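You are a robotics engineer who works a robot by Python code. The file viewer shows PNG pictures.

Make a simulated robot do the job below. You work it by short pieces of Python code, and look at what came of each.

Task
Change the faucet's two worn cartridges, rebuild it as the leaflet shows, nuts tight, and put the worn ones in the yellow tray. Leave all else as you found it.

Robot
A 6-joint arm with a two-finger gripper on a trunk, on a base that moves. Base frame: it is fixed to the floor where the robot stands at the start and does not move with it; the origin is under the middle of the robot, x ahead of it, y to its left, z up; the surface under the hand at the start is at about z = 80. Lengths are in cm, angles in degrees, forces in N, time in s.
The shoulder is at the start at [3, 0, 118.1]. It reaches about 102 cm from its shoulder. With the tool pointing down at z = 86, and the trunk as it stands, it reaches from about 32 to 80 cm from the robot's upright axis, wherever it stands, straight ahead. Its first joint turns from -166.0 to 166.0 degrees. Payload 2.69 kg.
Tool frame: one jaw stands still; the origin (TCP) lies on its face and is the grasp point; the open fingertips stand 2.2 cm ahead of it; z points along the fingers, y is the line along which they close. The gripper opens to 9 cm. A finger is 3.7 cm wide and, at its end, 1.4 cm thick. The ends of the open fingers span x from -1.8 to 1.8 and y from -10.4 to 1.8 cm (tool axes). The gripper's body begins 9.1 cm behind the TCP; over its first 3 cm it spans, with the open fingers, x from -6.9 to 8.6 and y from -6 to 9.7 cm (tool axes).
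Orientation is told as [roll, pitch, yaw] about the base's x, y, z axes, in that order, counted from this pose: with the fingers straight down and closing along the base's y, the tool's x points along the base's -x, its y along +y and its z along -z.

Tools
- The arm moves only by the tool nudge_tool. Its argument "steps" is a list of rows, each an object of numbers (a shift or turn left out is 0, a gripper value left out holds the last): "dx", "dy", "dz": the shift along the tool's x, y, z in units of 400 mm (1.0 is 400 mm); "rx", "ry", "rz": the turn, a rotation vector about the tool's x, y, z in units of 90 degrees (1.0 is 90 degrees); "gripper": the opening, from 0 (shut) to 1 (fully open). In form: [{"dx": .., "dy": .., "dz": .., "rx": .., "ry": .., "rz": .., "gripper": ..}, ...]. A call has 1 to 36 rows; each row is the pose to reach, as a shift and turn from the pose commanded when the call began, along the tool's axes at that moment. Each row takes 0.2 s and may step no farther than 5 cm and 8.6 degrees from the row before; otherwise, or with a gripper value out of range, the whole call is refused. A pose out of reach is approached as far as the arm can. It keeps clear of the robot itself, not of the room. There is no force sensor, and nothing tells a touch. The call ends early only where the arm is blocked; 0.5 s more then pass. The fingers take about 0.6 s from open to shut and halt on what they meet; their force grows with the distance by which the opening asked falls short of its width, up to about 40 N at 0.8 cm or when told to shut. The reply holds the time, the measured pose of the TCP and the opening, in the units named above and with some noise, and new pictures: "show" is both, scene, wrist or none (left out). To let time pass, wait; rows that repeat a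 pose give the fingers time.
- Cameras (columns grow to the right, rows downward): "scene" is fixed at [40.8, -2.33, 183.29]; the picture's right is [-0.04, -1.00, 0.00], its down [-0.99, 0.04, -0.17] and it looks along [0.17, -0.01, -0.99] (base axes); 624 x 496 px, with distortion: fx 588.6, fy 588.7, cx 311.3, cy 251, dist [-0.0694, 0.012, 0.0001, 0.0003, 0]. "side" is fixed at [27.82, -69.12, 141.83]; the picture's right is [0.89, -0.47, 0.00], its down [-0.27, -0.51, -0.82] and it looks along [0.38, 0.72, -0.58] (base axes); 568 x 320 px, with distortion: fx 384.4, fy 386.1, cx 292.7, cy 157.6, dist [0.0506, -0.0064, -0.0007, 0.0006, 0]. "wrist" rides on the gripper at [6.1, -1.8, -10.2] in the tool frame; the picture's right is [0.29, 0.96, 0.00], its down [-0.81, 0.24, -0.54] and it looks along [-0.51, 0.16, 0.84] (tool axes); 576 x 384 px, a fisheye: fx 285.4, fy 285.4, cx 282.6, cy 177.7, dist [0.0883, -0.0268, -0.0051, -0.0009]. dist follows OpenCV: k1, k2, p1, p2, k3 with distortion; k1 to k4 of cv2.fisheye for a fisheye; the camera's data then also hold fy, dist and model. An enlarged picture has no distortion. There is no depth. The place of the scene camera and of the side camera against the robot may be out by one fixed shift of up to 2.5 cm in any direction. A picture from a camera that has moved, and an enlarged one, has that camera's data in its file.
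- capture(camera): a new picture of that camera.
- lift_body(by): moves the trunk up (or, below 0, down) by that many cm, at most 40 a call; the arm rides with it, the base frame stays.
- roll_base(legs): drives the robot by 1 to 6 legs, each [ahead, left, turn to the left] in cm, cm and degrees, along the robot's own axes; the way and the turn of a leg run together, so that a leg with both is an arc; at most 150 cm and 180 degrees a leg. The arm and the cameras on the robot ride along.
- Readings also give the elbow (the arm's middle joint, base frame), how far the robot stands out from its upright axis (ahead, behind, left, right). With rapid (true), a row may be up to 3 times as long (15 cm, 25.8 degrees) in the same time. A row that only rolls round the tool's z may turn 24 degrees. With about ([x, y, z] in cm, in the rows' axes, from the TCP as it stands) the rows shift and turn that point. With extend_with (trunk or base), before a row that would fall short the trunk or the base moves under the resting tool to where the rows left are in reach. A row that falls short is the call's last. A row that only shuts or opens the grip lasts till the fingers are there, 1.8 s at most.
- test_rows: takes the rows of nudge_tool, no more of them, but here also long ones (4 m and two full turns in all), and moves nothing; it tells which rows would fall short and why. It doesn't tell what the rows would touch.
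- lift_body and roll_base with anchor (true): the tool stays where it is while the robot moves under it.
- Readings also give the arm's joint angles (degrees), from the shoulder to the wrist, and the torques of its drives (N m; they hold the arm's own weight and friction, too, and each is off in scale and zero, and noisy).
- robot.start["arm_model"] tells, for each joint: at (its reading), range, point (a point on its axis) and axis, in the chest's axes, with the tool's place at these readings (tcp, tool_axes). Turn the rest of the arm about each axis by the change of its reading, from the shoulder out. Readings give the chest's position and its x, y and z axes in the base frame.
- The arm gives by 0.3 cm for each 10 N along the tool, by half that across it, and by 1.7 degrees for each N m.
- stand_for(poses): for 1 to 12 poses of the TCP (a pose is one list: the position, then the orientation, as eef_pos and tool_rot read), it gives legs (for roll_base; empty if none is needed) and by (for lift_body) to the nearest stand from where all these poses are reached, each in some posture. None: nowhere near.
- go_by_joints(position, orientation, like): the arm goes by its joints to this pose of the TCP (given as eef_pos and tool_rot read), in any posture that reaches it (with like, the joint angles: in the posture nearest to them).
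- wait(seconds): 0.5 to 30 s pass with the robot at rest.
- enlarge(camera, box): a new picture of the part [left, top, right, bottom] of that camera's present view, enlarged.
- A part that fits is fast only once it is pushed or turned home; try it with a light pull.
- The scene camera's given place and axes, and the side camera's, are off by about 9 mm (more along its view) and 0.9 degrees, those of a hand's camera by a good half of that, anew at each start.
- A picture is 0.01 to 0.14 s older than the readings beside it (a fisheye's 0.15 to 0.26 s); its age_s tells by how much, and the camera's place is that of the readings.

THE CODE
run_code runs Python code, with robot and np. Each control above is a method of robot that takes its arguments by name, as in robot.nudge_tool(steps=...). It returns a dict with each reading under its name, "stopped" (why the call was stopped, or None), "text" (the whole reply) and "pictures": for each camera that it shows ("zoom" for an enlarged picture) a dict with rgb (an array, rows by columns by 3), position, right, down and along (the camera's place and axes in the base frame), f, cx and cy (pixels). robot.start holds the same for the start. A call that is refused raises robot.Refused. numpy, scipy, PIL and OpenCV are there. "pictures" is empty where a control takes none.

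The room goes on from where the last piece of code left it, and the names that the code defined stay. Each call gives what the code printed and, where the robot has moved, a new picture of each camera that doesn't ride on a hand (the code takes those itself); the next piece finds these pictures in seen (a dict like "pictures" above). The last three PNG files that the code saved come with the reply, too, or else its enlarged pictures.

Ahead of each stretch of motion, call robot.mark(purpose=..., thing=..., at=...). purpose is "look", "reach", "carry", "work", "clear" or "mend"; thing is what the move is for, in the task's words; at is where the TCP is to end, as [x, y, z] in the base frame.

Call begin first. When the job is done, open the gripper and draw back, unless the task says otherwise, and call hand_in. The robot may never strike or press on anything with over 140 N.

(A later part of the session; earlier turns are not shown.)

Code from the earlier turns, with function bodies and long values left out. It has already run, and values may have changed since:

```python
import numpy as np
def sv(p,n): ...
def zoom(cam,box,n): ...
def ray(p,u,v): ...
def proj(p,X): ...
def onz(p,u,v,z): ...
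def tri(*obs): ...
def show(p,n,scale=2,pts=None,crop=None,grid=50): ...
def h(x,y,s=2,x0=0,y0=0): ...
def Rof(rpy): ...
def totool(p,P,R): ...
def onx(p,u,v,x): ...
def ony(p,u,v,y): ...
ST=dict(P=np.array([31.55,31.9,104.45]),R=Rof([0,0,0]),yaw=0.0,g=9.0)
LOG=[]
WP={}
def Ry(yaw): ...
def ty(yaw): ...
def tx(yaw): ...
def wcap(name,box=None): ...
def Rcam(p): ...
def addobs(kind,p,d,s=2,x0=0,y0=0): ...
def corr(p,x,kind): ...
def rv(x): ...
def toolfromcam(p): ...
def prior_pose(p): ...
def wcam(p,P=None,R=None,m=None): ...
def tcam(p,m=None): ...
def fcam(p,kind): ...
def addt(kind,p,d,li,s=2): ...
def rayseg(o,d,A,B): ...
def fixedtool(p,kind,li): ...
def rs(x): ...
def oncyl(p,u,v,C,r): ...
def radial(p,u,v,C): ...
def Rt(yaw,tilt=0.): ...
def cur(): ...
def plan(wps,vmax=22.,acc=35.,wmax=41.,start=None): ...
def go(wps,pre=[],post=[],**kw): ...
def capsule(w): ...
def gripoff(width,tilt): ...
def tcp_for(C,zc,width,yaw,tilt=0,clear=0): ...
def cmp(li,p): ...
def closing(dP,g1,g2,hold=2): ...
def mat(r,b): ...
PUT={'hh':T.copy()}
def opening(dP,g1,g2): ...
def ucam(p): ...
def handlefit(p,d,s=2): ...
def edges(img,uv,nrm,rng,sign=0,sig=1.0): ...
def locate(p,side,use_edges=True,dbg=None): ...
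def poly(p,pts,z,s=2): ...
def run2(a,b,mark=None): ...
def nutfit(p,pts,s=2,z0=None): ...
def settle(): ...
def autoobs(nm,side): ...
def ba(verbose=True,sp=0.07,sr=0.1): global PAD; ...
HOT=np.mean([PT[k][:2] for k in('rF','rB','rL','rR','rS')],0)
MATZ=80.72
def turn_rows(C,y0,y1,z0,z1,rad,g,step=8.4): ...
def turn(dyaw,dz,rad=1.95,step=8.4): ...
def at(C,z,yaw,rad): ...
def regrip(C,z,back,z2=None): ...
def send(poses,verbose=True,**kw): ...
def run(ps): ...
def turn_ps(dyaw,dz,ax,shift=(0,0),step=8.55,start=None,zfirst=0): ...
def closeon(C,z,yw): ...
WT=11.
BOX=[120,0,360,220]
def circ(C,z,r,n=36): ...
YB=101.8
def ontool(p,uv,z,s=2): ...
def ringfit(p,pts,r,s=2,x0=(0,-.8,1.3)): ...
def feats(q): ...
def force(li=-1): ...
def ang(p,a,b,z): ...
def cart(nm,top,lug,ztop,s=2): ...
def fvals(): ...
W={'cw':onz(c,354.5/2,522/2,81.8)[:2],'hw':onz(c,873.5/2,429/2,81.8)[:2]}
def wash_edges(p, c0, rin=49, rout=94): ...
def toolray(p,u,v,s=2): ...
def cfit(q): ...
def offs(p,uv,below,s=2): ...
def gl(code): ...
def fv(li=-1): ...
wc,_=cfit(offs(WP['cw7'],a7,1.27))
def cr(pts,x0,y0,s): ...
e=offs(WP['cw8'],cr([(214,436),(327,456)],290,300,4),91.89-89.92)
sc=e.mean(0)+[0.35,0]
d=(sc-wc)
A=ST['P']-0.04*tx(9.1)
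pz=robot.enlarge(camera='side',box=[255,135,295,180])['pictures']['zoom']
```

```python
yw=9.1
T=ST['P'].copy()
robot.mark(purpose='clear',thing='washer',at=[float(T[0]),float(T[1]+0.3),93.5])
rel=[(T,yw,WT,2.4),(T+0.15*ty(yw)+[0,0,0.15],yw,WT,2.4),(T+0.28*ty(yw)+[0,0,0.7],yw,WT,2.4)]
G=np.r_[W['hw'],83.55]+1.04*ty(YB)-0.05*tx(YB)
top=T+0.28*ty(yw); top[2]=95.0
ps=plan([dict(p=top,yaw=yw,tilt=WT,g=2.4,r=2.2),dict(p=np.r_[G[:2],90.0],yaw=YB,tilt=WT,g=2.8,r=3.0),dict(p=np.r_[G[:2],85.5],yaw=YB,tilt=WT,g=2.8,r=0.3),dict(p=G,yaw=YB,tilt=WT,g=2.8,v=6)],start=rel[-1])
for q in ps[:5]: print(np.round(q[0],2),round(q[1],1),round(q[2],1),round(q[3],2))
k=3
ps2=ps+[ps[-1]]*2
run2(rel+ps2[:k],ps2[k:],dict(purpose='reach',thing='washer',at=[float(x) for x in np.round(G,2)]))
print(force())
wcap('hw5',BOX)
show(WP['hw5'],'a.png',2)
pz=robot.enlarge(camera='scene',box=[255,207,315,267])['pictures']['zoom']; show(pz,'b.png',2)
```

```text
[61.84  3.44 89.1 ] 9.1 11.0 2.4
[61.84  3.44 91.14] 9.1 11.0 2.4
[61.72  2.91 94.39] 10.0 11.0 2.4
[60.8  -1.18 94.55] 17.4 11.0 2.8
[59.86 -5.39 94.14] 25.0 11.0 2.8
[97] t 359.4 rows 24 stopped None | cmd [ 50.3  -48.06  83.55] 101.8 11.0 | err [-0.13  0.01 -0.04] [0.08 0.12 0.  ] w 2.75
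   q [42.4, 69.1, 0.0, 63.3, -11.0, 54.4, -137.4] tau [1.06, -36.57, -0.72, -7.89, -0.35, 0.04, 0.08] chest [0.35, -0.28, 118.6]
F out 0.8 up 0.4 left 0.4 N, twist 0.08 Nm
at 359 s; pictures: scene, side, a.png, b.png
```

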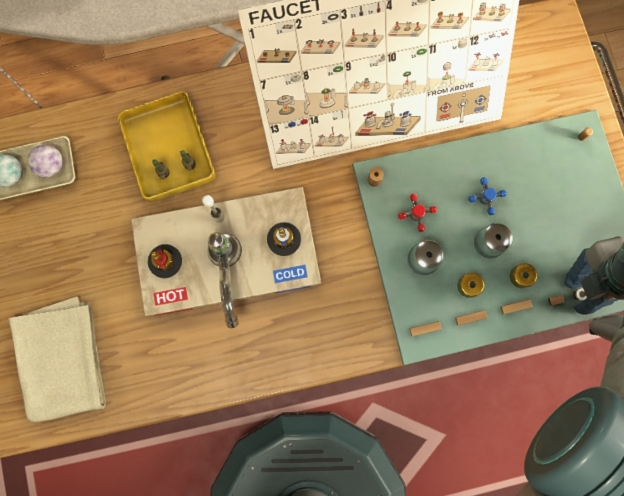

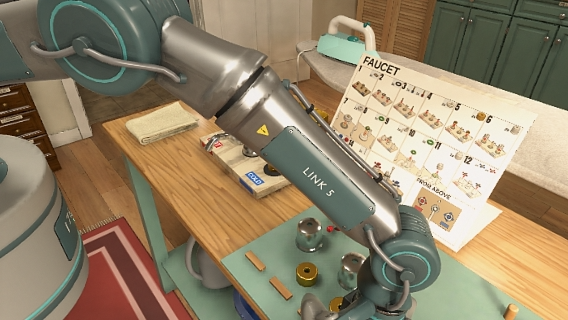

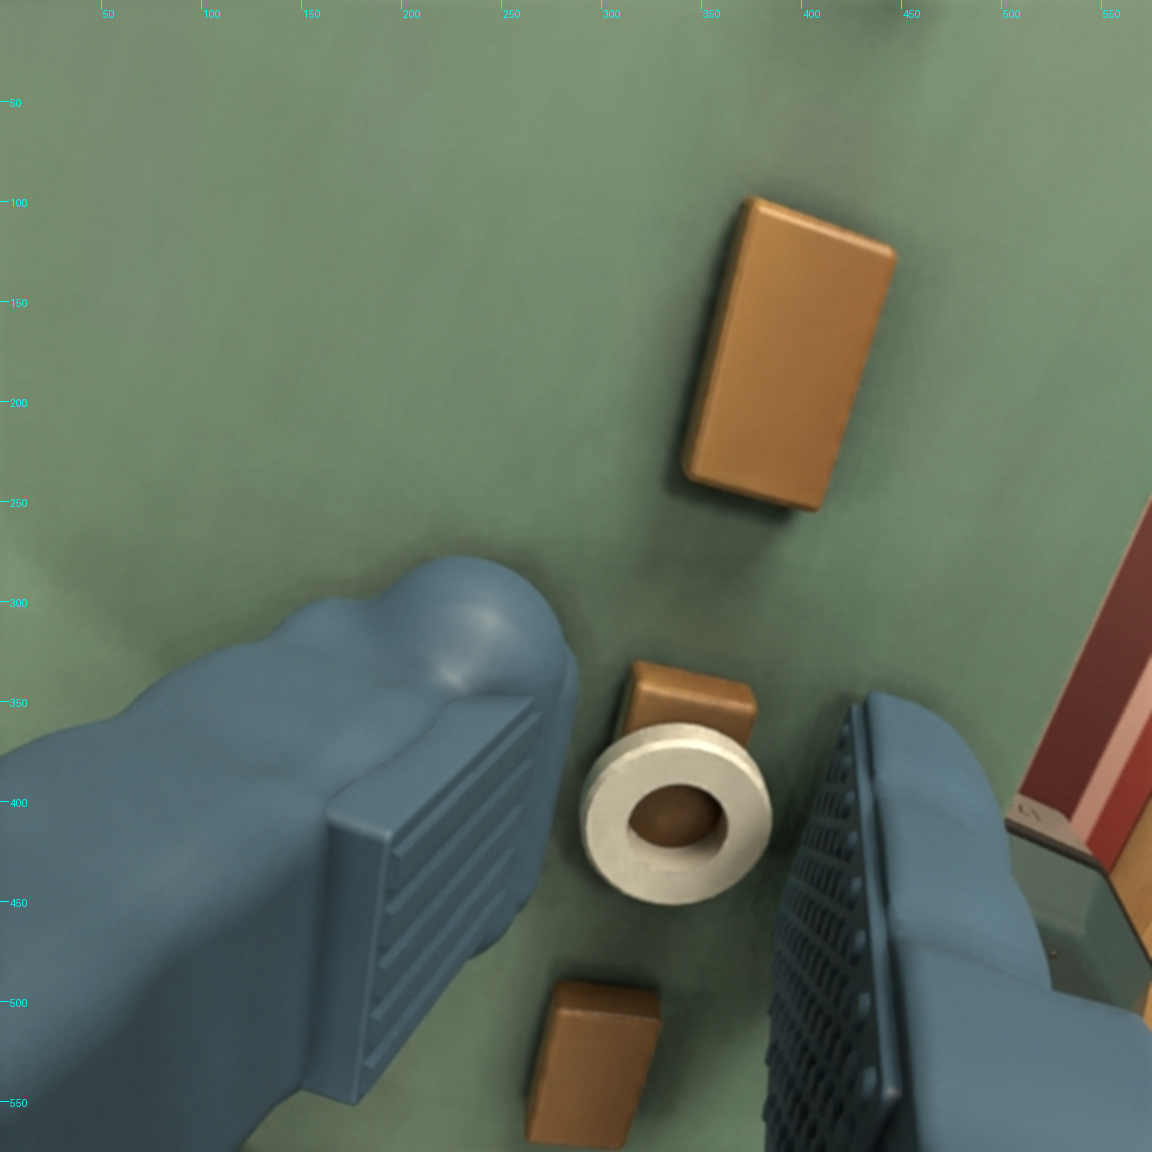

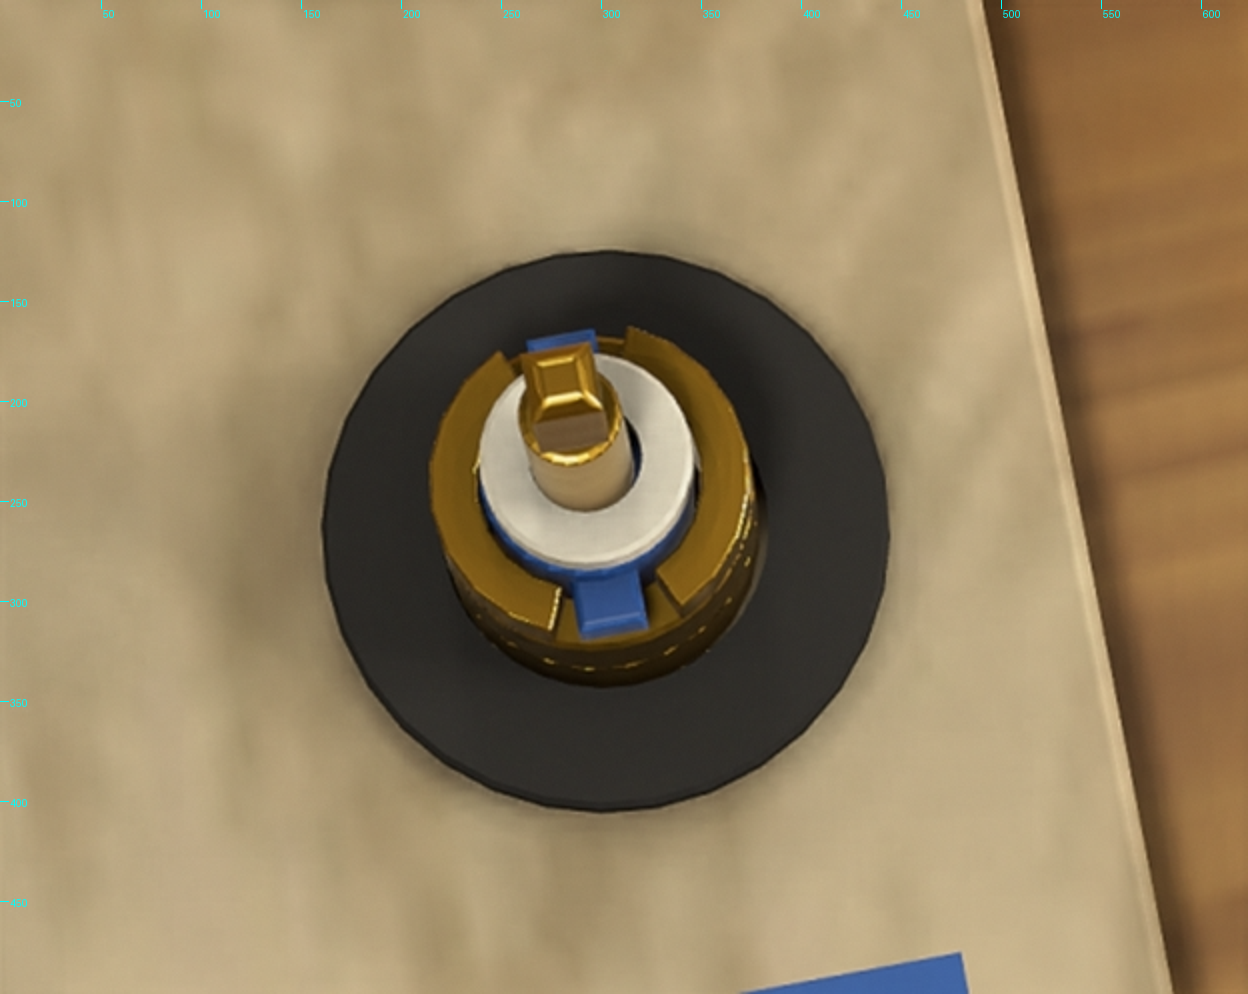

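```python
dP=-0.03*tx(YB)-0.32*ty(YB)+np.array([0,0,-0.3])
run(closing(dP,2.3,1.5))
wd=LOG[-1]['r']; 
wcap('hw6',BOX)
width=[v for k_,v in wd.items() if 'width' in k_ or 'opening' in k_ or 'gripper' in k_]
print(list(wd.keys()),width)
show(WP['hw6'],'a.png',2)
```

```text
[98] t 361.1 rows 5 stopped None | cmd [ 50.61 -47.97  83.25] 101.8 11.0 | err [-0.12 -0.06 -0.11] [0.08 0.12 0.  ] w 1.99
   q [42.2, 69.7, 0.0, 62.4, -10.9, 54.9, -137.3] tau [1.06, -35.96, -0.99, -8.01, -0.13, 0.09, -0.07] chest [0.35, -0.27, 118.6]
['stopped', 'text', 't', 'eef_pos', 'tool_rot', 'width', 'joint angles', 'joint torques', 'elbow', "joints allow a turn about the tool's z of", 'trunk travel left (down, up)', 'robot x, y, heading', 'stands out', 'chest position', 'chest axes'] [1.99]
at 361 s; pictures: scene, side, a.png
```

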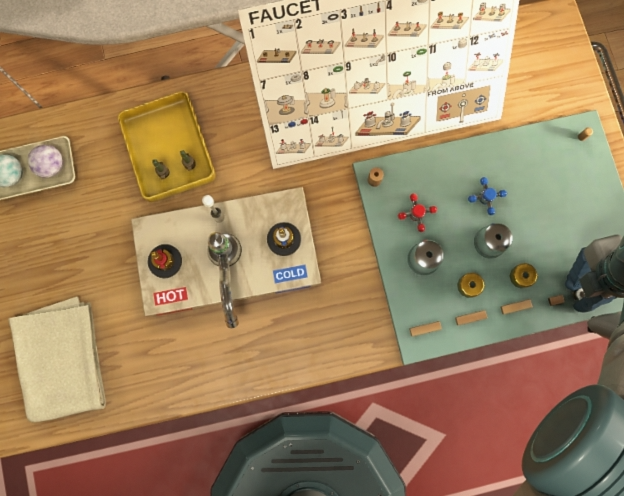

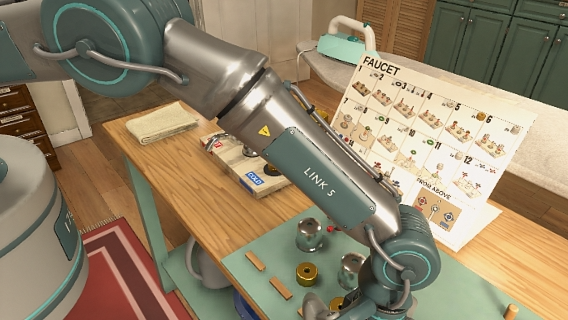

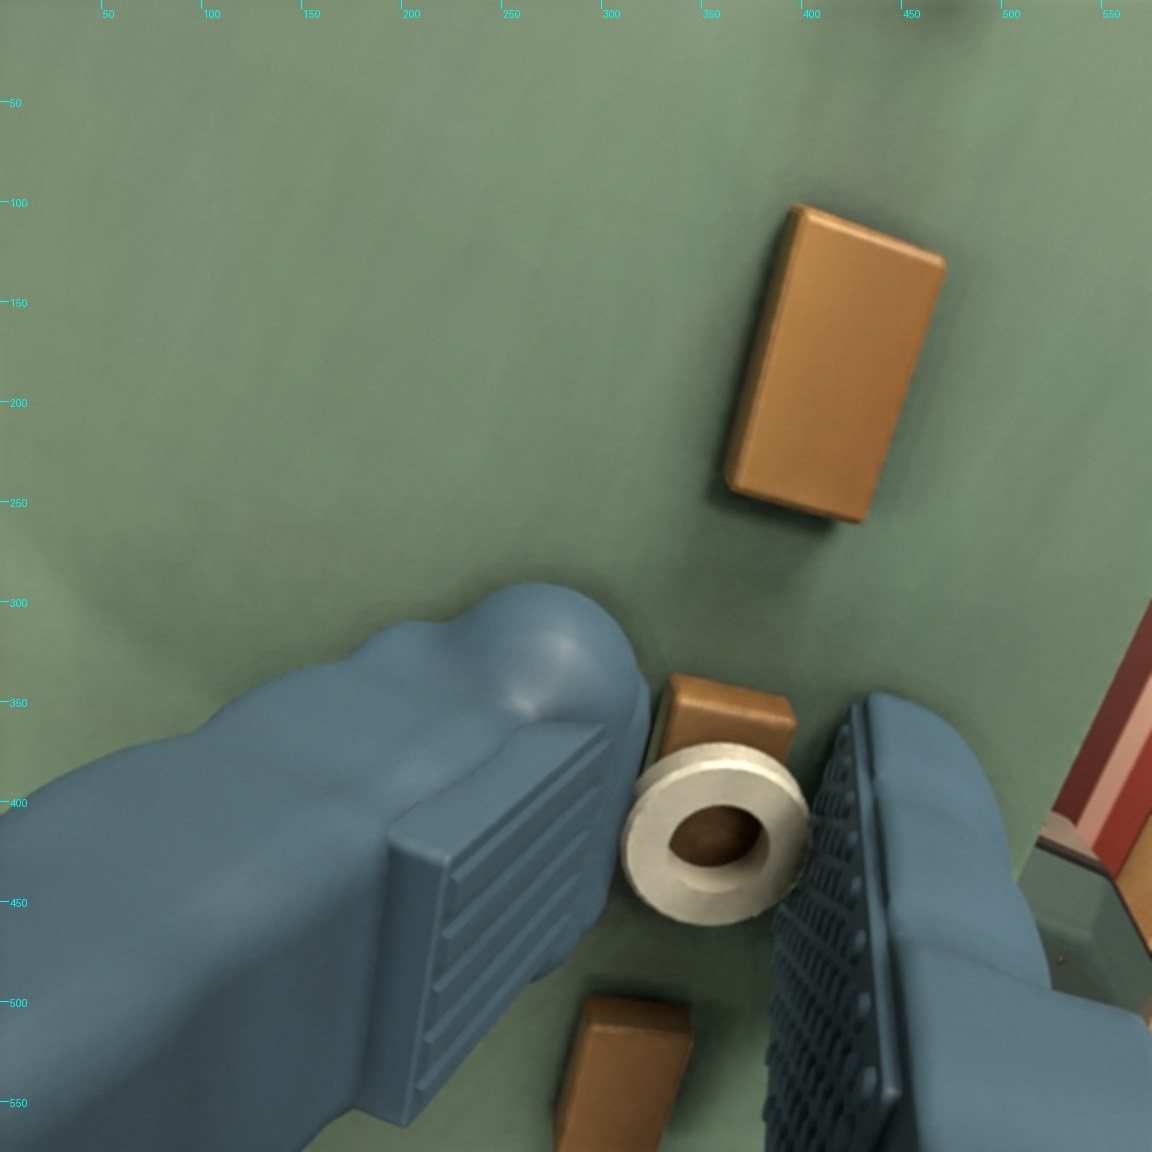

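```python
a6=[(668,848),(769,847),(722,805),(718,892),(683,817),(756,818),(754,880),(683,879)]
wc,_=cfit(offs(WP['hw6'],a6,1.25)); print(wc,_)
H=np.r_[HOT,92.25]-wc[0]*tx(9.1)-wc[1]*ty(9.1)+[0.0,-0.03,0]
robot.mark(purpose='carry',thing='washer',at=[float(H[0]),float(H[1]),87.7])
P=ST['P'].copy()
go([dict(p=np.r_[P[:2],91.5],yaw=YB,tilt=WT,g=1.5,r=3.0),dict(p=np.r_[56.0,2.0,96.5],yaw=35,tilt=WT,g=1.5,r=5),dict(p=np.r_[H[:2],96.5],yaw=9.1,tilt=WT,g=1.5,r=2.5),dict(p=H,yaw=9.1,tilt=WT,g=1.5,v=8)],post=[(H,9.1,WT,1.5)]*3)
wcap('hw7',BOX)
locate(WP['hw7'],'hot')
show(WP['hw7'],'a.png',4,crop=[290,290,440,490])
```

```text
[-0.16 -0.68] 0.5645681803485681
[99] t 367.2 rows 27 stopped None | cmd [58.29 22.97 92.25] 9.1 11.0 | err [-0.04 -0.04 -0.2 ] [-0.15  0.28 -0.2 ] w 1.99
   q [-18.3, 47.7, 0.0, 94.7, 18.3, 37.2, -5.2] tau [1.12, -30.54, -0.97, -7.34, 0.29, -0.06, 0.05] chest [0.41, 0.04, 118.62]
locate[99] n=88 med=0.11 true-cmd [-0.02  0.18 -0.2 ] [-0.09  0.28 -0.18] axis in tool [-0.16 -0.83] z 92.05
at 367 s; pictures: scene, side, a.png
```

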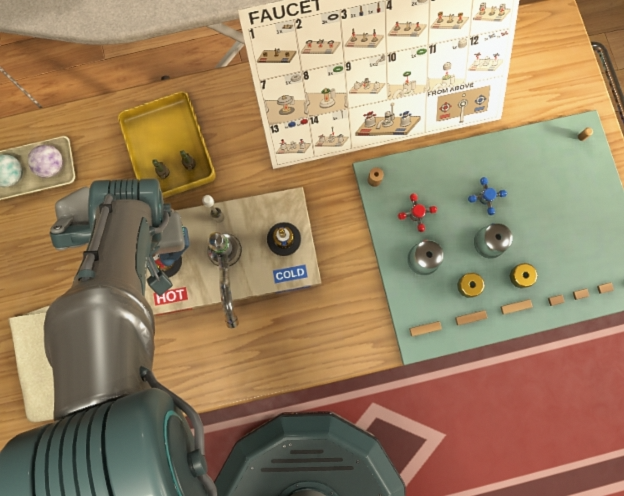

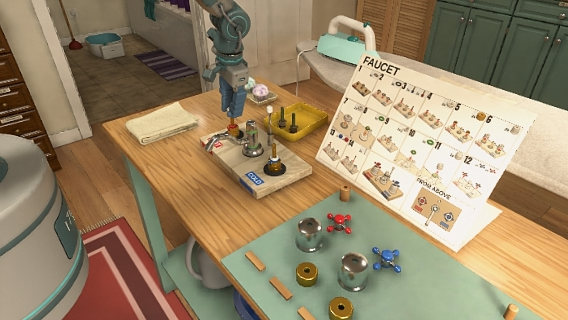

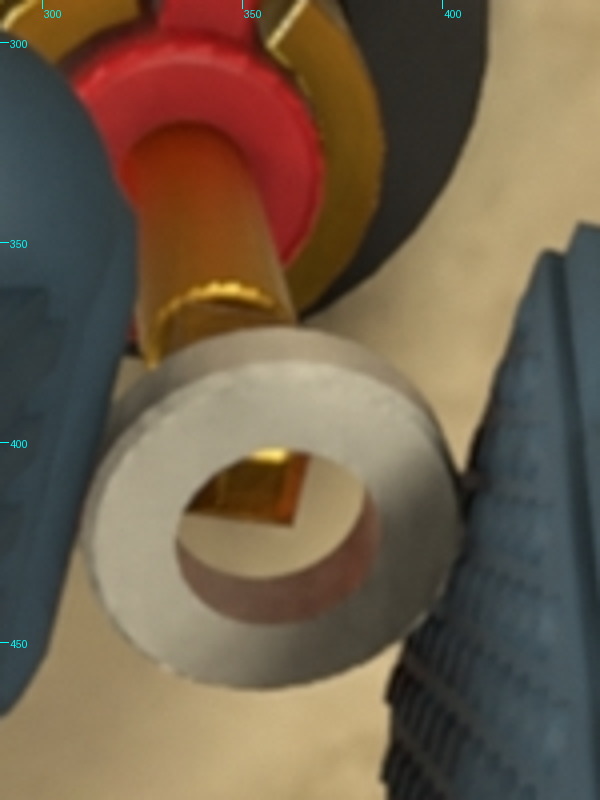

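```python
a7=cr([(177,540),(381,535),(285,447),(275,624),(205,478),(352,472),(350,600),(205,600)],290,290,4)
for b in (1.1,1.25): print(cfit(offs(WP['hw7'],a7,b)))
wc,_=cfit(offs(WP['hw7'],a7,1.2))
e=offs(WP['hw7'],cr([(293,526)],290,290,4),92.05-89.92); sc=e[0]+[0.35,-0.34]; print(e,sc,wc)
d=sc-wc; print(d)
A=ST['P']+d[0]*0.8*tx(9.1)+d[1]*1.0*ty(9.1)
run([(np.r_[A[:2],z],9.1,WT,1.5) for z in (92.18,92.0,91.95,91.95,91.95)])
wcap('hw8',BOX)
locate(WP['hw8'],'hot')
show(WP['hw8'],'a.png',4,crop=[290,290,440,490])
```

```text
(array([-0.07, -0.71]), np.float64(0.5631219513802722))
(array([-0.16, -0.67]), np.float64(0.5711488521832491))
[[-0.56 -0.37]] [-0.21 -0.71] [-0.13 -0.68]
[-0.08 -0.03]
[100] t 368.3 rows 5 stopped None | cmd [58.35 22.95 91.95] 9.1 11.0 | err [-0.    0.11 -0.19] [-0.15  0.28 -0.2 ] w 1.99
   q [-18.2, 48.1, 0.0, 94.5, 18.3, 37.0, -5.3] tau [0.59, -30.31, -0.7, -7.42, 0.21, -0.05, 0.07] chest [0.42, 0.05, 118.62]
locate[100] n=88 med=0.09 true-cmd [-0.02 -0.01 -0.2 ] [-0.1   0.28 -0.17] axis in tool [-0.12 -0.61] z 91.75
at 368 s; pictures: scene, side, a.png
```

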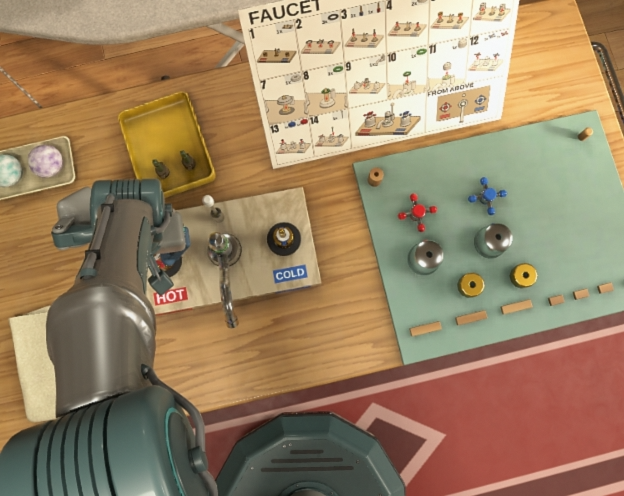

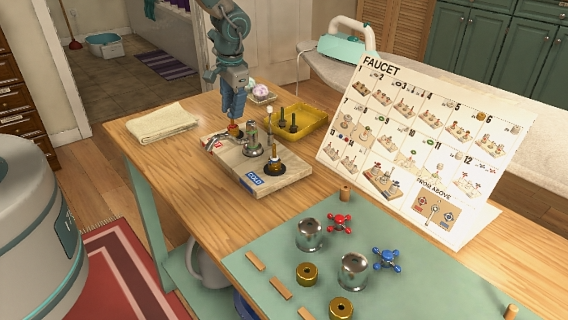

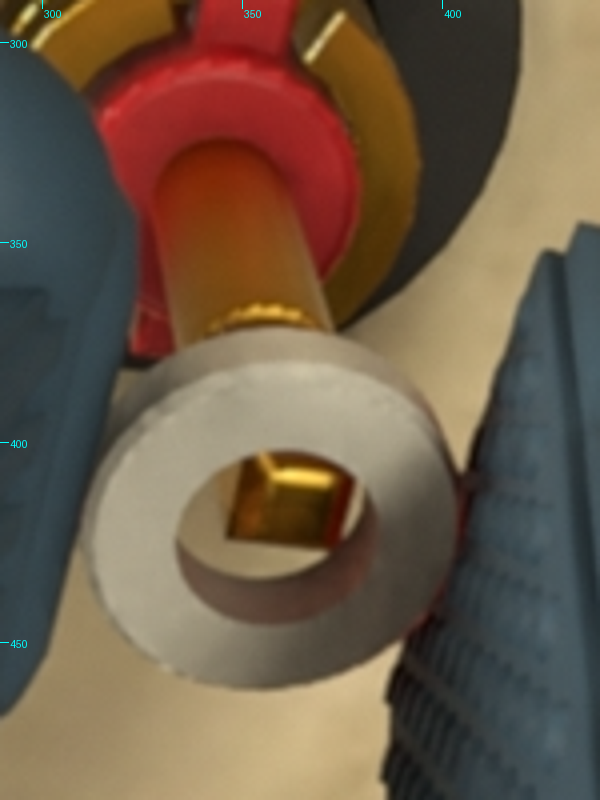

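```python
e=offs(WP['hw8'],cr([(226,539)],290,290,4),91.75-89.92); sc=e[0]+[0.35,0.34]; d=sc-wc; print(sc,d)
A=ST['P']+d[0]*0.6*tx(9.1)+d[1]*0.65*ty(9.1)
run([(np.r_[A[:2],z],9.1,WT,1.5) for z in (91.92,91.8,91.6,91.35,91.0,90.7,90.7)])
print(force())
wcap('hw9',BOX)
locate(WP['hw9'],'hot')
show(WP['hw9'],'a.png',4,crop=[290,290,440,490])
```

```text
[-0.2  -0.48] [-0.07  0.2 ]
[101] t 369.8 rows 7 stopped None | cmd [58.37 23.08 90.7 ] 9.1 11.0 | err [ 0.03 -0.15 -0.08] [-0.13  0.18 -0.2 ] w 1.99
   q [-18.3, 49.3, 0.0, 94.3, 18.7, 36.1, -5.8] tau [0.57, -30.57, -0.97, -7.28, 0.14, -0.11, 0.04] chest [0.42, 0.05, 118.62]
F out -0.1 up 0.1 left -0.4 N, twist 0.04 Nm
locate[101] n=88 med=0.10 true-cmd [-0.04 -0.11  0.12] [-0.09  0.25 -0.16] axis in tool [-0.12 -0.65] z 90.82
at 370 s; pictures: scene, side, a.png
```

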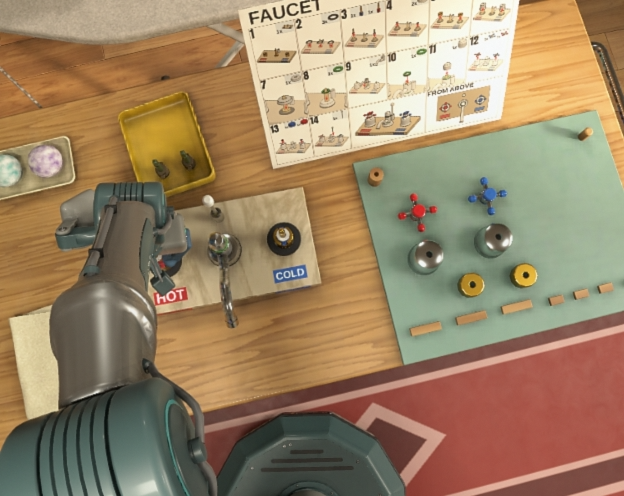

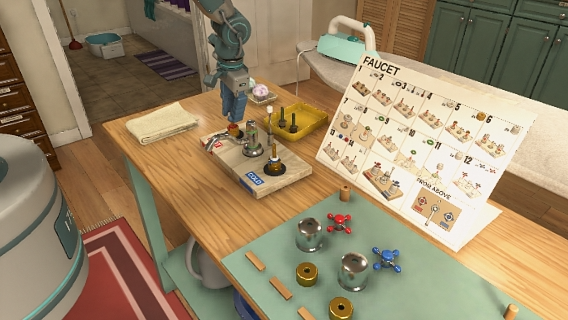

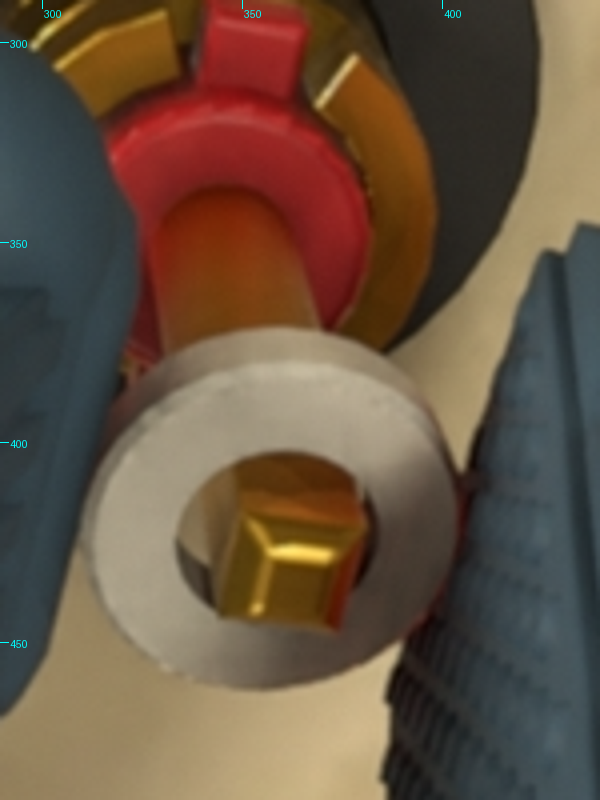

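```python
A=ST['P']+0.06*ty(9.1)
run([(np.r_[A[:2],z],9.1,WT,1.5) for z in (90.35,90.0,89.5,88.8,88.2,87.85,87.72,87.72,87.72)])
print(force())
wcap('hw10',BOX)
locate(WP['hw10'],'hot')
show(WP['hw10'],'a.png',2)
# nuts on the mat
pz=robot.enlarge(camera='scene',box=[455,255,545,305])['pictures']['zoom']
c=fcam(pz,'scene')
N={'cn':(PUT['cn']+0.05*tx(8.3)-1.94*ty(8.3))[:2],'hn':(PUT['hn']+0.05*tx(95)-1.94*ty(95))[:2]}
print(N)
pts=np.vstack([proj(c,circ(N[k],MATZ+2.14,0.575,12)) for k in N])
show(pz,'b.png',2,pts=pts)
pzn=pz
```

```text
[102] t 371.7 rows 9 stopped None | cmd [58.36 23.14 87.72] 9.1 11.0 | err [-0.03 -0.02 -0.26] [-0.15  0.28 -0.2 ] w 1.99
   q [-18.4, 52.6, 0.0, 93.6, 19.9, 33.7, -7.2] tau [0.92, -31.08, -0.98, -6.84, 0.18, -0.03, 0.1] chest [0.43, 0.05, 118.62]
F out 0.2 up 0.1 left 0.2 N, twist 0.10 Nm
locate[102] n=88 med=0.17 true-cmd [-0.04 -0.05 -0.09] [-0.12  0.31 -0.18] axis in tool [-0.11 -0.77] z 87.63
{'cn': array([ 54.82, -37.84]), 'hn': array([ 53.3 , -28.85])}
at 372 s; pictures: scene, side, a.png, b.png
```

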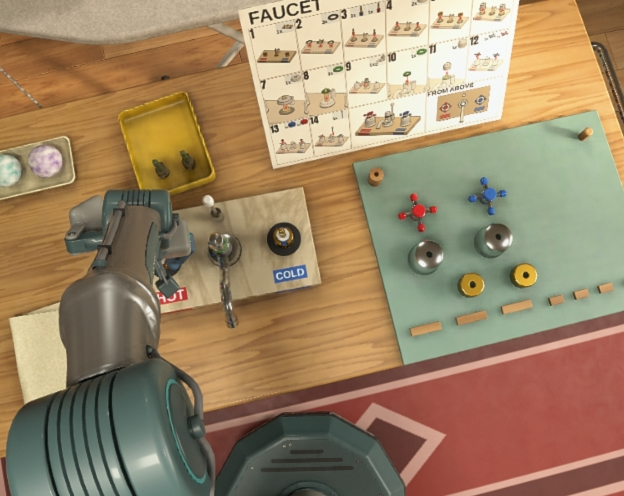

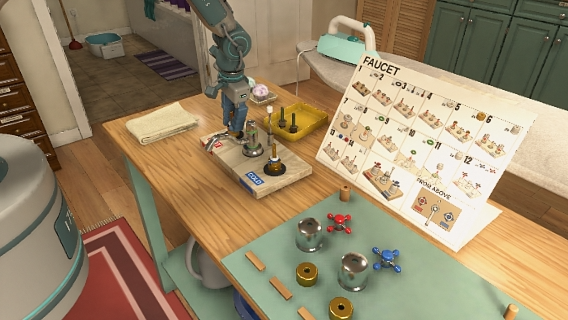

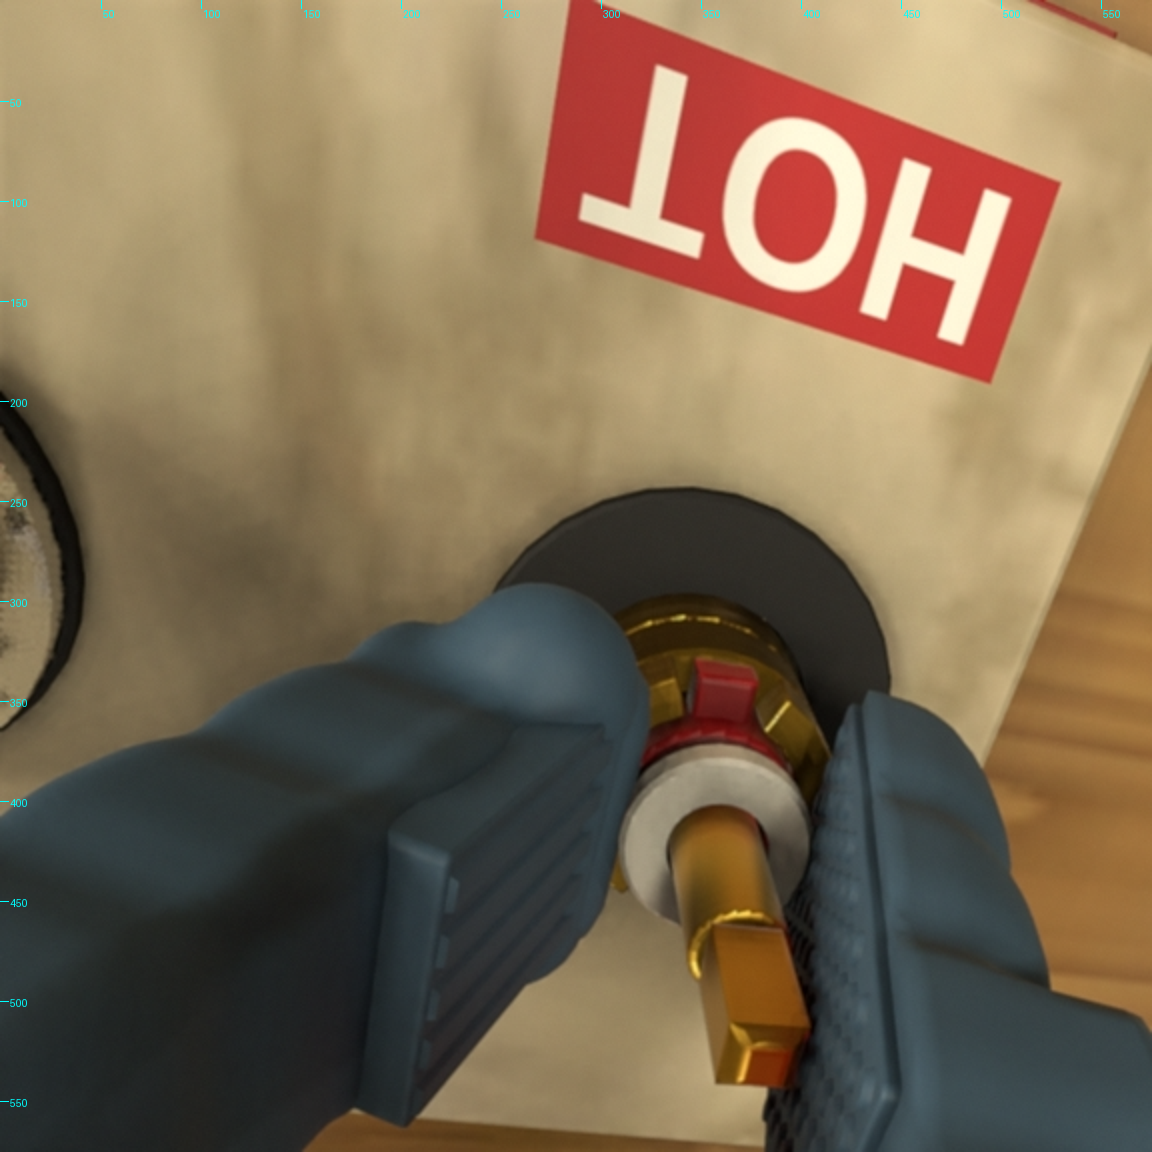

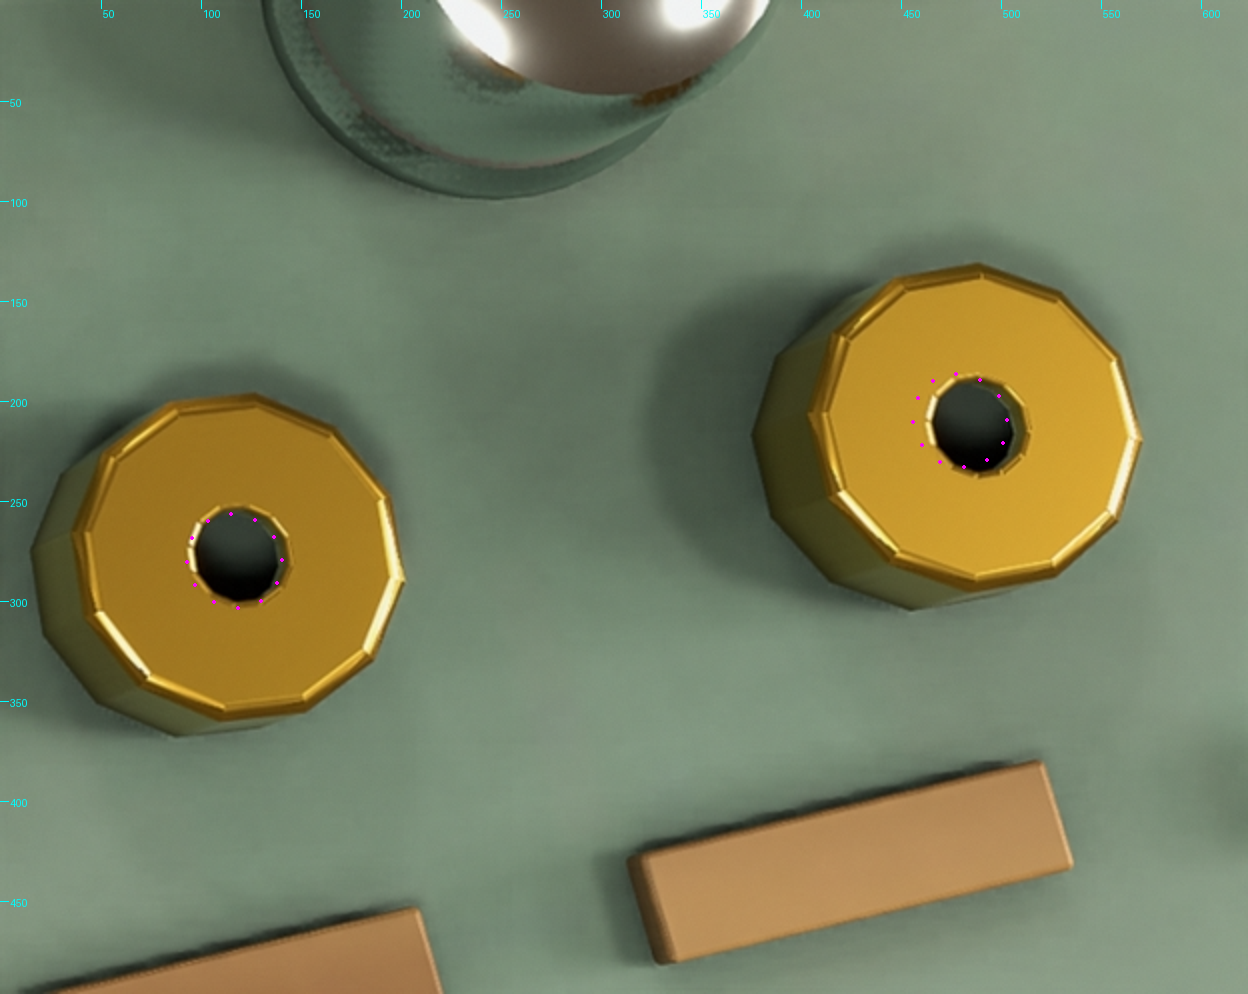

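```python
V={'cn':[(978,263),(1061,291),(1121,356),(1142,439),(1120,518),(1056,576),(974,591),(892,563),(831,497),(808,414),(832,332),(896,276)],
   'hn':[(254,393),(334,426),(390,497),(405,580),(373,660),(306,712),(222,720),(143,686),(87,617),(72,533),(103,452),(171,401)]}
c=fcam(pzn,'scene'); NA={}
for k_,v_ in V.items():
    q=np.array([onz(c,u/2,v/2,MATZ+2.07)[:2] for u,v in v_])
    cc_,rr_=cfit(q); ang=np.degrees(np.arctan2(*(q-cc_).T[::-1]))
    a_=np.degrees(np.angle(np.exp(1j*np.radians(ang*12)).mean()))/12
    N[k_]=cc_; NA[k_]=a_
    print(k_,cc_,rr_,'vertex',a_,'grip yaw mod30',(a_+15)%30)
for i,L in enumerate(LOG):
    if 18<=i<=65: print(i,np.round(L['P'],2),round(L['yaw'],1),L['g'],L['r']['width'],force(i),L['r']["joints allow a turn about the tool's z of"])
```

```text
cn [ 54.74 -38.06] 2.034720960995863 vertex -5.830167062033692 grip yaw mod30 9.169832937966309
hn [ 53.36 -28.93] 2.0324205592825924 vertex -9.82804352791727 grip yaw mod30 5.17195647208273
18 [62.48  0.59 86.8 ] -155.7 2.8 3.88 F out 3.5 up -2.2 left -3.0 N, twist -0.03 Nm [10.0, -330.0]
19 [61.53  4.31 86.92] 4.3 2.8 3.88 F out 5.8 up 2.5 left 0.2 N, twist 0.37 Nm [170.0, -170.0]
20 [61.14  0.55 87.17] 164.3 2.8 3.88 F out 6.4 up -3.9 left -1.2 N, twist -0.07 Nm [330.0, -10.0]
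21 [61.24  0.55 87.57] 164.3 2.8 3.88 F out 2.6 up -9.9 left -2.3 N, twist 0.24 Nm [330.0, -10.0]
22 [62.11  4.79 87.  ] -5.4 5.0 4.99 F out 0.3 up -0.3 left -0.2 N, twist 0.04 Nm [160.0, -180.0]
23 [64.23  2.98 87.  ] -75.7 5.0 4.99 F out 0.1 up -0.1 left 0.3 N, twist 0.02 Nm [90.0, -250.0]
24 [63.76  2.86 87.  ] -75.7 2.8 3.9 F out 3.1 up -1.7 left -0.4 N, twist 0.17 Nm [90.0, -250.0]
25 [61.74  4.32 87.4 ] 4.3 2.8 3.9 F out 1.9 up -14.3 left 1.1 N, twist 0.25 Nm [170.0, -170.0]
26 [61.42  0.5  87.49] 166.3 2.8 3.9 F out -1.2 up -15.1 left 0.8 N, twist 0.22 Nm [330.0, 0.0]
27 [61.3   0.01 87.05] 166.3 5.0 4.99 F out 0.3 up -1.1 left -0.0 N, twist 0.01 Nm [340.0, 0.0]
28 [64.22  1.79 87.2 ] -103.7 5.0 4.99 F out 0.4 up -0.4 left 0.4 N, twist -0.05 Nm [60.0, -270.0]
29 [63.75  1.9  87.2 ] -103.7 2.8 3.88 F out 1.4 up 0.1 left -0.3 N, twist 0.00 Nm [60.0, -270.0]
30 [60.03  2.98 87.62] 71.3 2.8 3.88 F out 1.2 up -11.6 left 2.2 N, twist 0.06 Nm [240.0, -100.0]
31 [61.41  0.48 87.7 ] 166.3 2.8 3.88 F out 2.2 up -14.0 left 2.0 N, twist -0.11 Nm [340.0, 0.0]
32 [61.3  -0.02 87.28] 166.3 5.0 5.0 F out 0.3 up -0.2 left -0.3 N, twist 0.06 Nm [340.0, 0.0]
33 [63.62  0.66 87.25] -133.7 5.0 5.0 F out 0.1 up 0.5 left -0.4 N, twist 0.03 Nm [30.0, -300.0]
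34 [63.27  0.99 87.25] -133.7 2.8 3.87 F out -2.1 up -0.9 left 0.3 N, twist 0.01 Nm [30.0, -300.0]
35 [61.41  0.45 87.68] 166.3 2.8 3.87 F out -1.3 up -10.4 left 2.5 N, twist -0.03 Nm [340.0, 0.0]
36 [61.29 -0.04 87.42] 166.3 5.0 5.03 F out 0.1 up 0.9 left -0.2 N, twist 0.04 Nm [340.0, 0.0]
37 [63.61  0.64 87.42] -133.7 5.0 5.03 F out -0.1 up 0.4 left -0.6 N, twist -0.02 Nm [30.0, -300.0]
38 [63.26  0.97 87.42] -133.7 2.8 3.9 F out -0.5 up -0.1 left -0.2 N, twist -0.02 Nm [30.0, -300.0]
39 [60.71  3.87 87.81] 36.3 2.8 3.9 F out 0.8 up -11.4 left 1.6 N, twist -0.10 Nm [200.0, -140.0]
40 [61.47  0.41 87.87] 168.3 2.8 3.9 F out 0.8 up -11.9 left -0.4 N, twist 0.09 Nm [340.0, 0.0]
41 [61.37 -0.06 87.55] 168.3 5.0 4.99 F out -0.1 up 0.8 left -0.6 N, twist -0.03 Nm [340.0, 0.0]
42 [63.67  0.7  87.52] -131.7 5.0 4.99 F out -0.1 up 0.8 left -0.1 N, twist -0.02 Nm [40.0, -300.0]
43 [63.31  1.02 87.52] -131.7 2.8 3.86 F out -2.3 up -0.6 left 0.5 N, twist 0.00 Nm [40.0, -300.0]
44 [61.58  4.23 87.93] 8.3 2.8 3.86 F out -0.1 up 2.0 left 0.8 N, twist -0.04 Nm [170.0, -160.0]
45 [ 54.58 -35.92  83.14] 8.3 2.8 3.86 F out -0.6 up 1.5 left 1.4 N, twist -0.08 Nm [210.0, -130.0]
46 [60.52 20.94 86.87] -125.7 5.0 4.98 F out -0.0 up 0.3 left 0.3 N, twist -0.01 Nm [20.0, -310.0]
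47 [60.14 21.3  86.87] -125.7 2.8 3.87 F out 3.1 up -1.4 left -1.3 N, twist 0.00 Nm [20.0, -310.0]
48 [58.37 20.5  87.  ] 174.3 2.8 3.87 F out -1.9 up -2.5 left -2.0 N, twist 0.46 Nm [320.0, -10.0]
49 [58.31 20.   87.  ] 174.3 5.0 5.0 F out 0.2 up 0.1 left -0.3 N, twist 0.05 Nm [320.0, -10.0]
50 [60.52 21.   87.  ] -125.7 5.0 5.0 F out 0.4 up -0.6 left -0.1 N, twist -0.05 Nm [20.0, -310.0]
51 [60.13 21.28 87.  ] -125.7 2.8 3.9 F out 0.1 up -0.6 left -2.7 N, twist 0.36 Nm [20.0, -320.0]
52 [58.36 20.48 87.12] 174.3 2.8 3.9 F out 0.7 up 2.3 left -2.9 N, twist -0.16 Nm [320.0, -10.0]
53 [58.31 20.   87.12] 174.3 5.0 5.0 F out 0.0 up -0.8 left -0.5 N, twist 0.04 Nm [320.0, -10.0]
54 [60.52 21.   87.12] -125.7 5.0 5.0 F out -0.2 up 0.2 left 0.0 N, twist -0.07 Nm [20.0, -310.0]
55 [60.13 21.28 87.12] -125.7 2.8 3.86 F out 2.5 up -0.6 left -1.2 N, twist 0.07 Nm [20.0, -320.0]
56 [58.36 20.48 87.24] 174.3 2.8 3.86 F out 0.7 up -2.2 left -3.8 N, twist -0.09 Nm [320.0, -10.0]
57 [58.31 20.   87.24] 174.3 5.0 4.98 F out -0.3 up 1.3 left 0.3 N, twist -0.01 Nm [320.0, -10.0]
58 [60.52 21.   87.24] -125.7 5.0 4.98 F out 0.2 up 0.2 left 0.2 N, twist -0.08 Nm [20.0, -310.0]
59 [60.13 21.28 87.24] -125.7 2.8 3.86 F out -0.1 up -0.3 left -2.0 N, twist 0.02 Nm [20.0, -310.0]
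60 [58.36 20.48 87.37] 174.3 2.8 3.86 F out -0.3 up -0.4 left -3.1 N, twist 0.00 Nm [320.0, -10.0]
61 [58.31 20.   87.37] 174.3 5.0 5.0 F out -0.1 up -0.1 left -0.2 N, twist -0.02 Nm [320.0, -10.0]
62 [60.52 21.   87.43] -125.7 5.0 5.0 F out 0.2 up -0.5 left -0.2 N, twist -0.07 Nm [20.0, -310.0]
63 [60.13 21.28 87.43] -125.7 2.8 3.88 F out 2.9 up -0.1 left -1.9 N, twist 0.01 Nm [20.0, -320.0]
64 [58.36 20.48 87.88] 174.3 2.8 3.88 F out 0.3 up -1.5 left 1.0 N, twist 0.08 Nm [320.0, -10.0]
65 [ 51.37 -28.97  83.11] 95.0 2.8 3.88 F out -0.8 up 4.1 left -0.3 N, twist 0.04 Nm [300.0, -40.0]
at 372 s; pictures: none, as the robot has not moved
```

```python
for nm in ['cn1','cn2','cn3','cn4','cn5','cn6','cn7','cn8','cn9','cn10','cn11','cn12','cn13','cn14','cn15','cn16','hn1','hn2','hn3','hn4']:
    p=WP[nm]; L=LOG[p['li']]
    print(nm,p['li'],round(L['yaw'],1),L['g'],p['rgb'].shape,round(p['f'],1),round(p['cx'],1),end=' ')
    try: locate(p,'cold' if nm[0]=='c' else 'hot')
    except Exception as ex: print('fail',ex)
for i in range(13,19):
    L=LOG[i]; print(i,np.round(L['P'],2),round(L['yaw'],1),L['g'],L['r']['width'],force(i))
show(WP['cn14'],'a.png',2); show(WP['hn4'],'b.png',2); show(WP['cn15'],'c.png',2)
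```

```text
cn1 16 -155.7 5.3 (576, 576, 3) 540.1 475.2 locate[16] n=82 med=0.10 true-cmd [ 0.21 -0.    0.46] [-0.03  0.02  0.19] axis in tool [ 0.   -2.57] z 87.46
cn2 17 -155.7 5.3 (576, 576, 3) 540.1 475.2 locate[17] n=82 med=0.17 true-cmd [ 0.22 -0.05  0.04] [-0.01 -0.06  0.26] axis in tool [ 0.01 -2.61] z 87.04
cn3 18 -155.7 2.8 (576, 576, 3) 540.1 475.2 locate[18] n=48 med=0.08 true-cmd [ 0.1  -0.07 -0.06] [-0.21 -0.09  0.02] axis in tool [ 0.08 -1.92] z 86.74
cn4 19 4.3 2.8 (576, 576, 3) 540.1 475.2 locate[19] n=87 med=0.22 true-cmd [ 0.37 -0.04 -0.08] [ 0.11 -0.28 -2.61] axis in tool [ 0.19 -1.95] z 86.84
cn5 20 164.3 2.8 (576, 576, 3) 540.1 475.2 locate[20] n=39 med=0.58 true-cmd [ 0.03 -0.79 -0.58] [0.01 0.02 0.01] axis in tool [-0.03 -2.64] z 86.59
cn6 21 164.3 2.8 (576, 576, 3) 540.1 475.2 locate[21] n=28 med=0.07 true-cmd [ 0.02 -0.06 -0.69] [0.17 0.03 0.2 ] axis in tool [ 0.08 -1.92] z 86.88
cn7 24 -75.7 2.8 (576, 576, 3) 540.1 475.2 locate[24] n=50 med=0.05 true-cmd [-0.04 -0.11 -0.29] [ 0.19 -0.25 -0.03] axis in tool [ 0.03 -1.92] z 86.71
cn8 25 4.3 2.8 (576, 576, 3) 540.1 475.2 locate[25] n=88 med=0.19 true-cmd [ 0.1  -0.05 -0.56] [ 0.13  0.12 -2.39] axis in tool [ 0.13 -1.96] z 86.84
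cn9 26 166.3 2.8 (576, 576, 3) 540.1 475.2 locate[26] n=28 med=0.18 true-cmd [ 0.5  -0.13 -0.03] [-0.13  0.21  0.18] axis in tool [-0.52 -1.87] z 87.46
cn10 30 71.3 2.8 (576, 576, 3) 540.1 475.2 fail index -1 is out of bounds for axis 0 with size 0
cn11 31 166.3 2.8 (576, 576, 3) 540.1 475.2 locate[31] n=30 med=0.23 true-cmd [ 0.99 -0.15  0.49] [-0.2   0.26  0.2 ] axis in tool [-1.  -1.8] z 88.19
cn12 35 166.3 2.8 (576, 576, 3) 540.1 475.2 locate[35] n=32 med=0.37 true-cmd [ 1.16 -0.05  0.94] [0.09 0.06 0.21] axis in tool [-1.15 -1.69] z 88.62
cn13 39 36.3 2.8 (576, 576, 3) 540.1 475.2 locate[39] n=45 med=0.35 true-cmd [ 0.01  0.12 -0.3 ] [-0.06  0.02  0.3 ] axis in tool [ 0.08 -2.03] z 87.51
cn14 40 168.3 2.8 (576, 576, 3) 540.1 475.2 locate[40] n=32 med=0.52 true-cmd [ 1.87 -0.06  1.79] [0.03 0.12 0.16] axis in tool [-1.85 -1.62] z 89.66
cn15 44 8.3 2.8 (576, 576, 3) 540.1 475.2 locate[44] n=71 med=0.16 true-cmd [-0.02 -0.09 -0.18] [-0.02 -0.17 -0.77] axis in tool [-0.02 -1.86] z 87.75
cn16 45 8.3 2.8 (576, 576, 3) 540.1 475.2 fail index -1 is out of bounds for axis 0 with size 0
hn1 46 -125.7 5.0 (576, 576, 3) 540.1 475.2 locate[46] n=40 med=0.14 true-cmd [ 0.04 -0.04 -0.1 ] [ 0.   -0.1   0.24] axis in tool [ 0.01 -2.47] z 86.77
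hn2 48 174.3 2.8 (576, 576, 3) 540.1 475.2 locate[48] n=27 med=1.28 true-cmd [-0.07  0.18 -0.26] [0.06 0.2  0.15] axis in tool [ 0.09 -1.68] z 86.74
hn3 64 174.3 2.8 (576, 576, 3) 540.1 475.2 locate[64] n=43 med=0.07 true-cmd [ 0.17 -0.01 -0.13] [-0.33  0.    0.1 ] axis in tool [-0.16 -1.87] z 87.75
hn4 65 95.0 2.8 (384, 576, 3) 285.4 282.6 fail index -1 is out of bounds for axis 0 with size 0
13 [57.98 25.29 87.06] 9.1 6.7 6.72 F out -0.5 up 1.0 left -0.4 N, twist 0.04 Nm
14 [58.09 24.96 87.06] 9.1 4.2 5.27 F out -0.5 up -0.3 left -0.3 N, twist -0.02 Nm
15 [ 57.64 -18.74  84.9 ] 9.1 4.2 5.27 F out 0.5 up -0.6 left -0.9 N, twist 0.07 Nm
16 [62.7  -0.03 87.  ] -155.7 5.3 5.32 F out 0.0 up -0.6 left 0.1 N, twist -0.04 Nm
17 [62.7  -0.03 87.  ] -155.7 5.3 5.32 F out 0.2 up -0.2 left 0.3 N, twist -0.01 Nm
18 [62.48  0.59 86.8 ] -155.7 2.8 3.88 F out 3.5 up -2.2 left -3.0 N, twist -0.03 Nm
at 372 s; pictures: a.png, b.png, c.png
```

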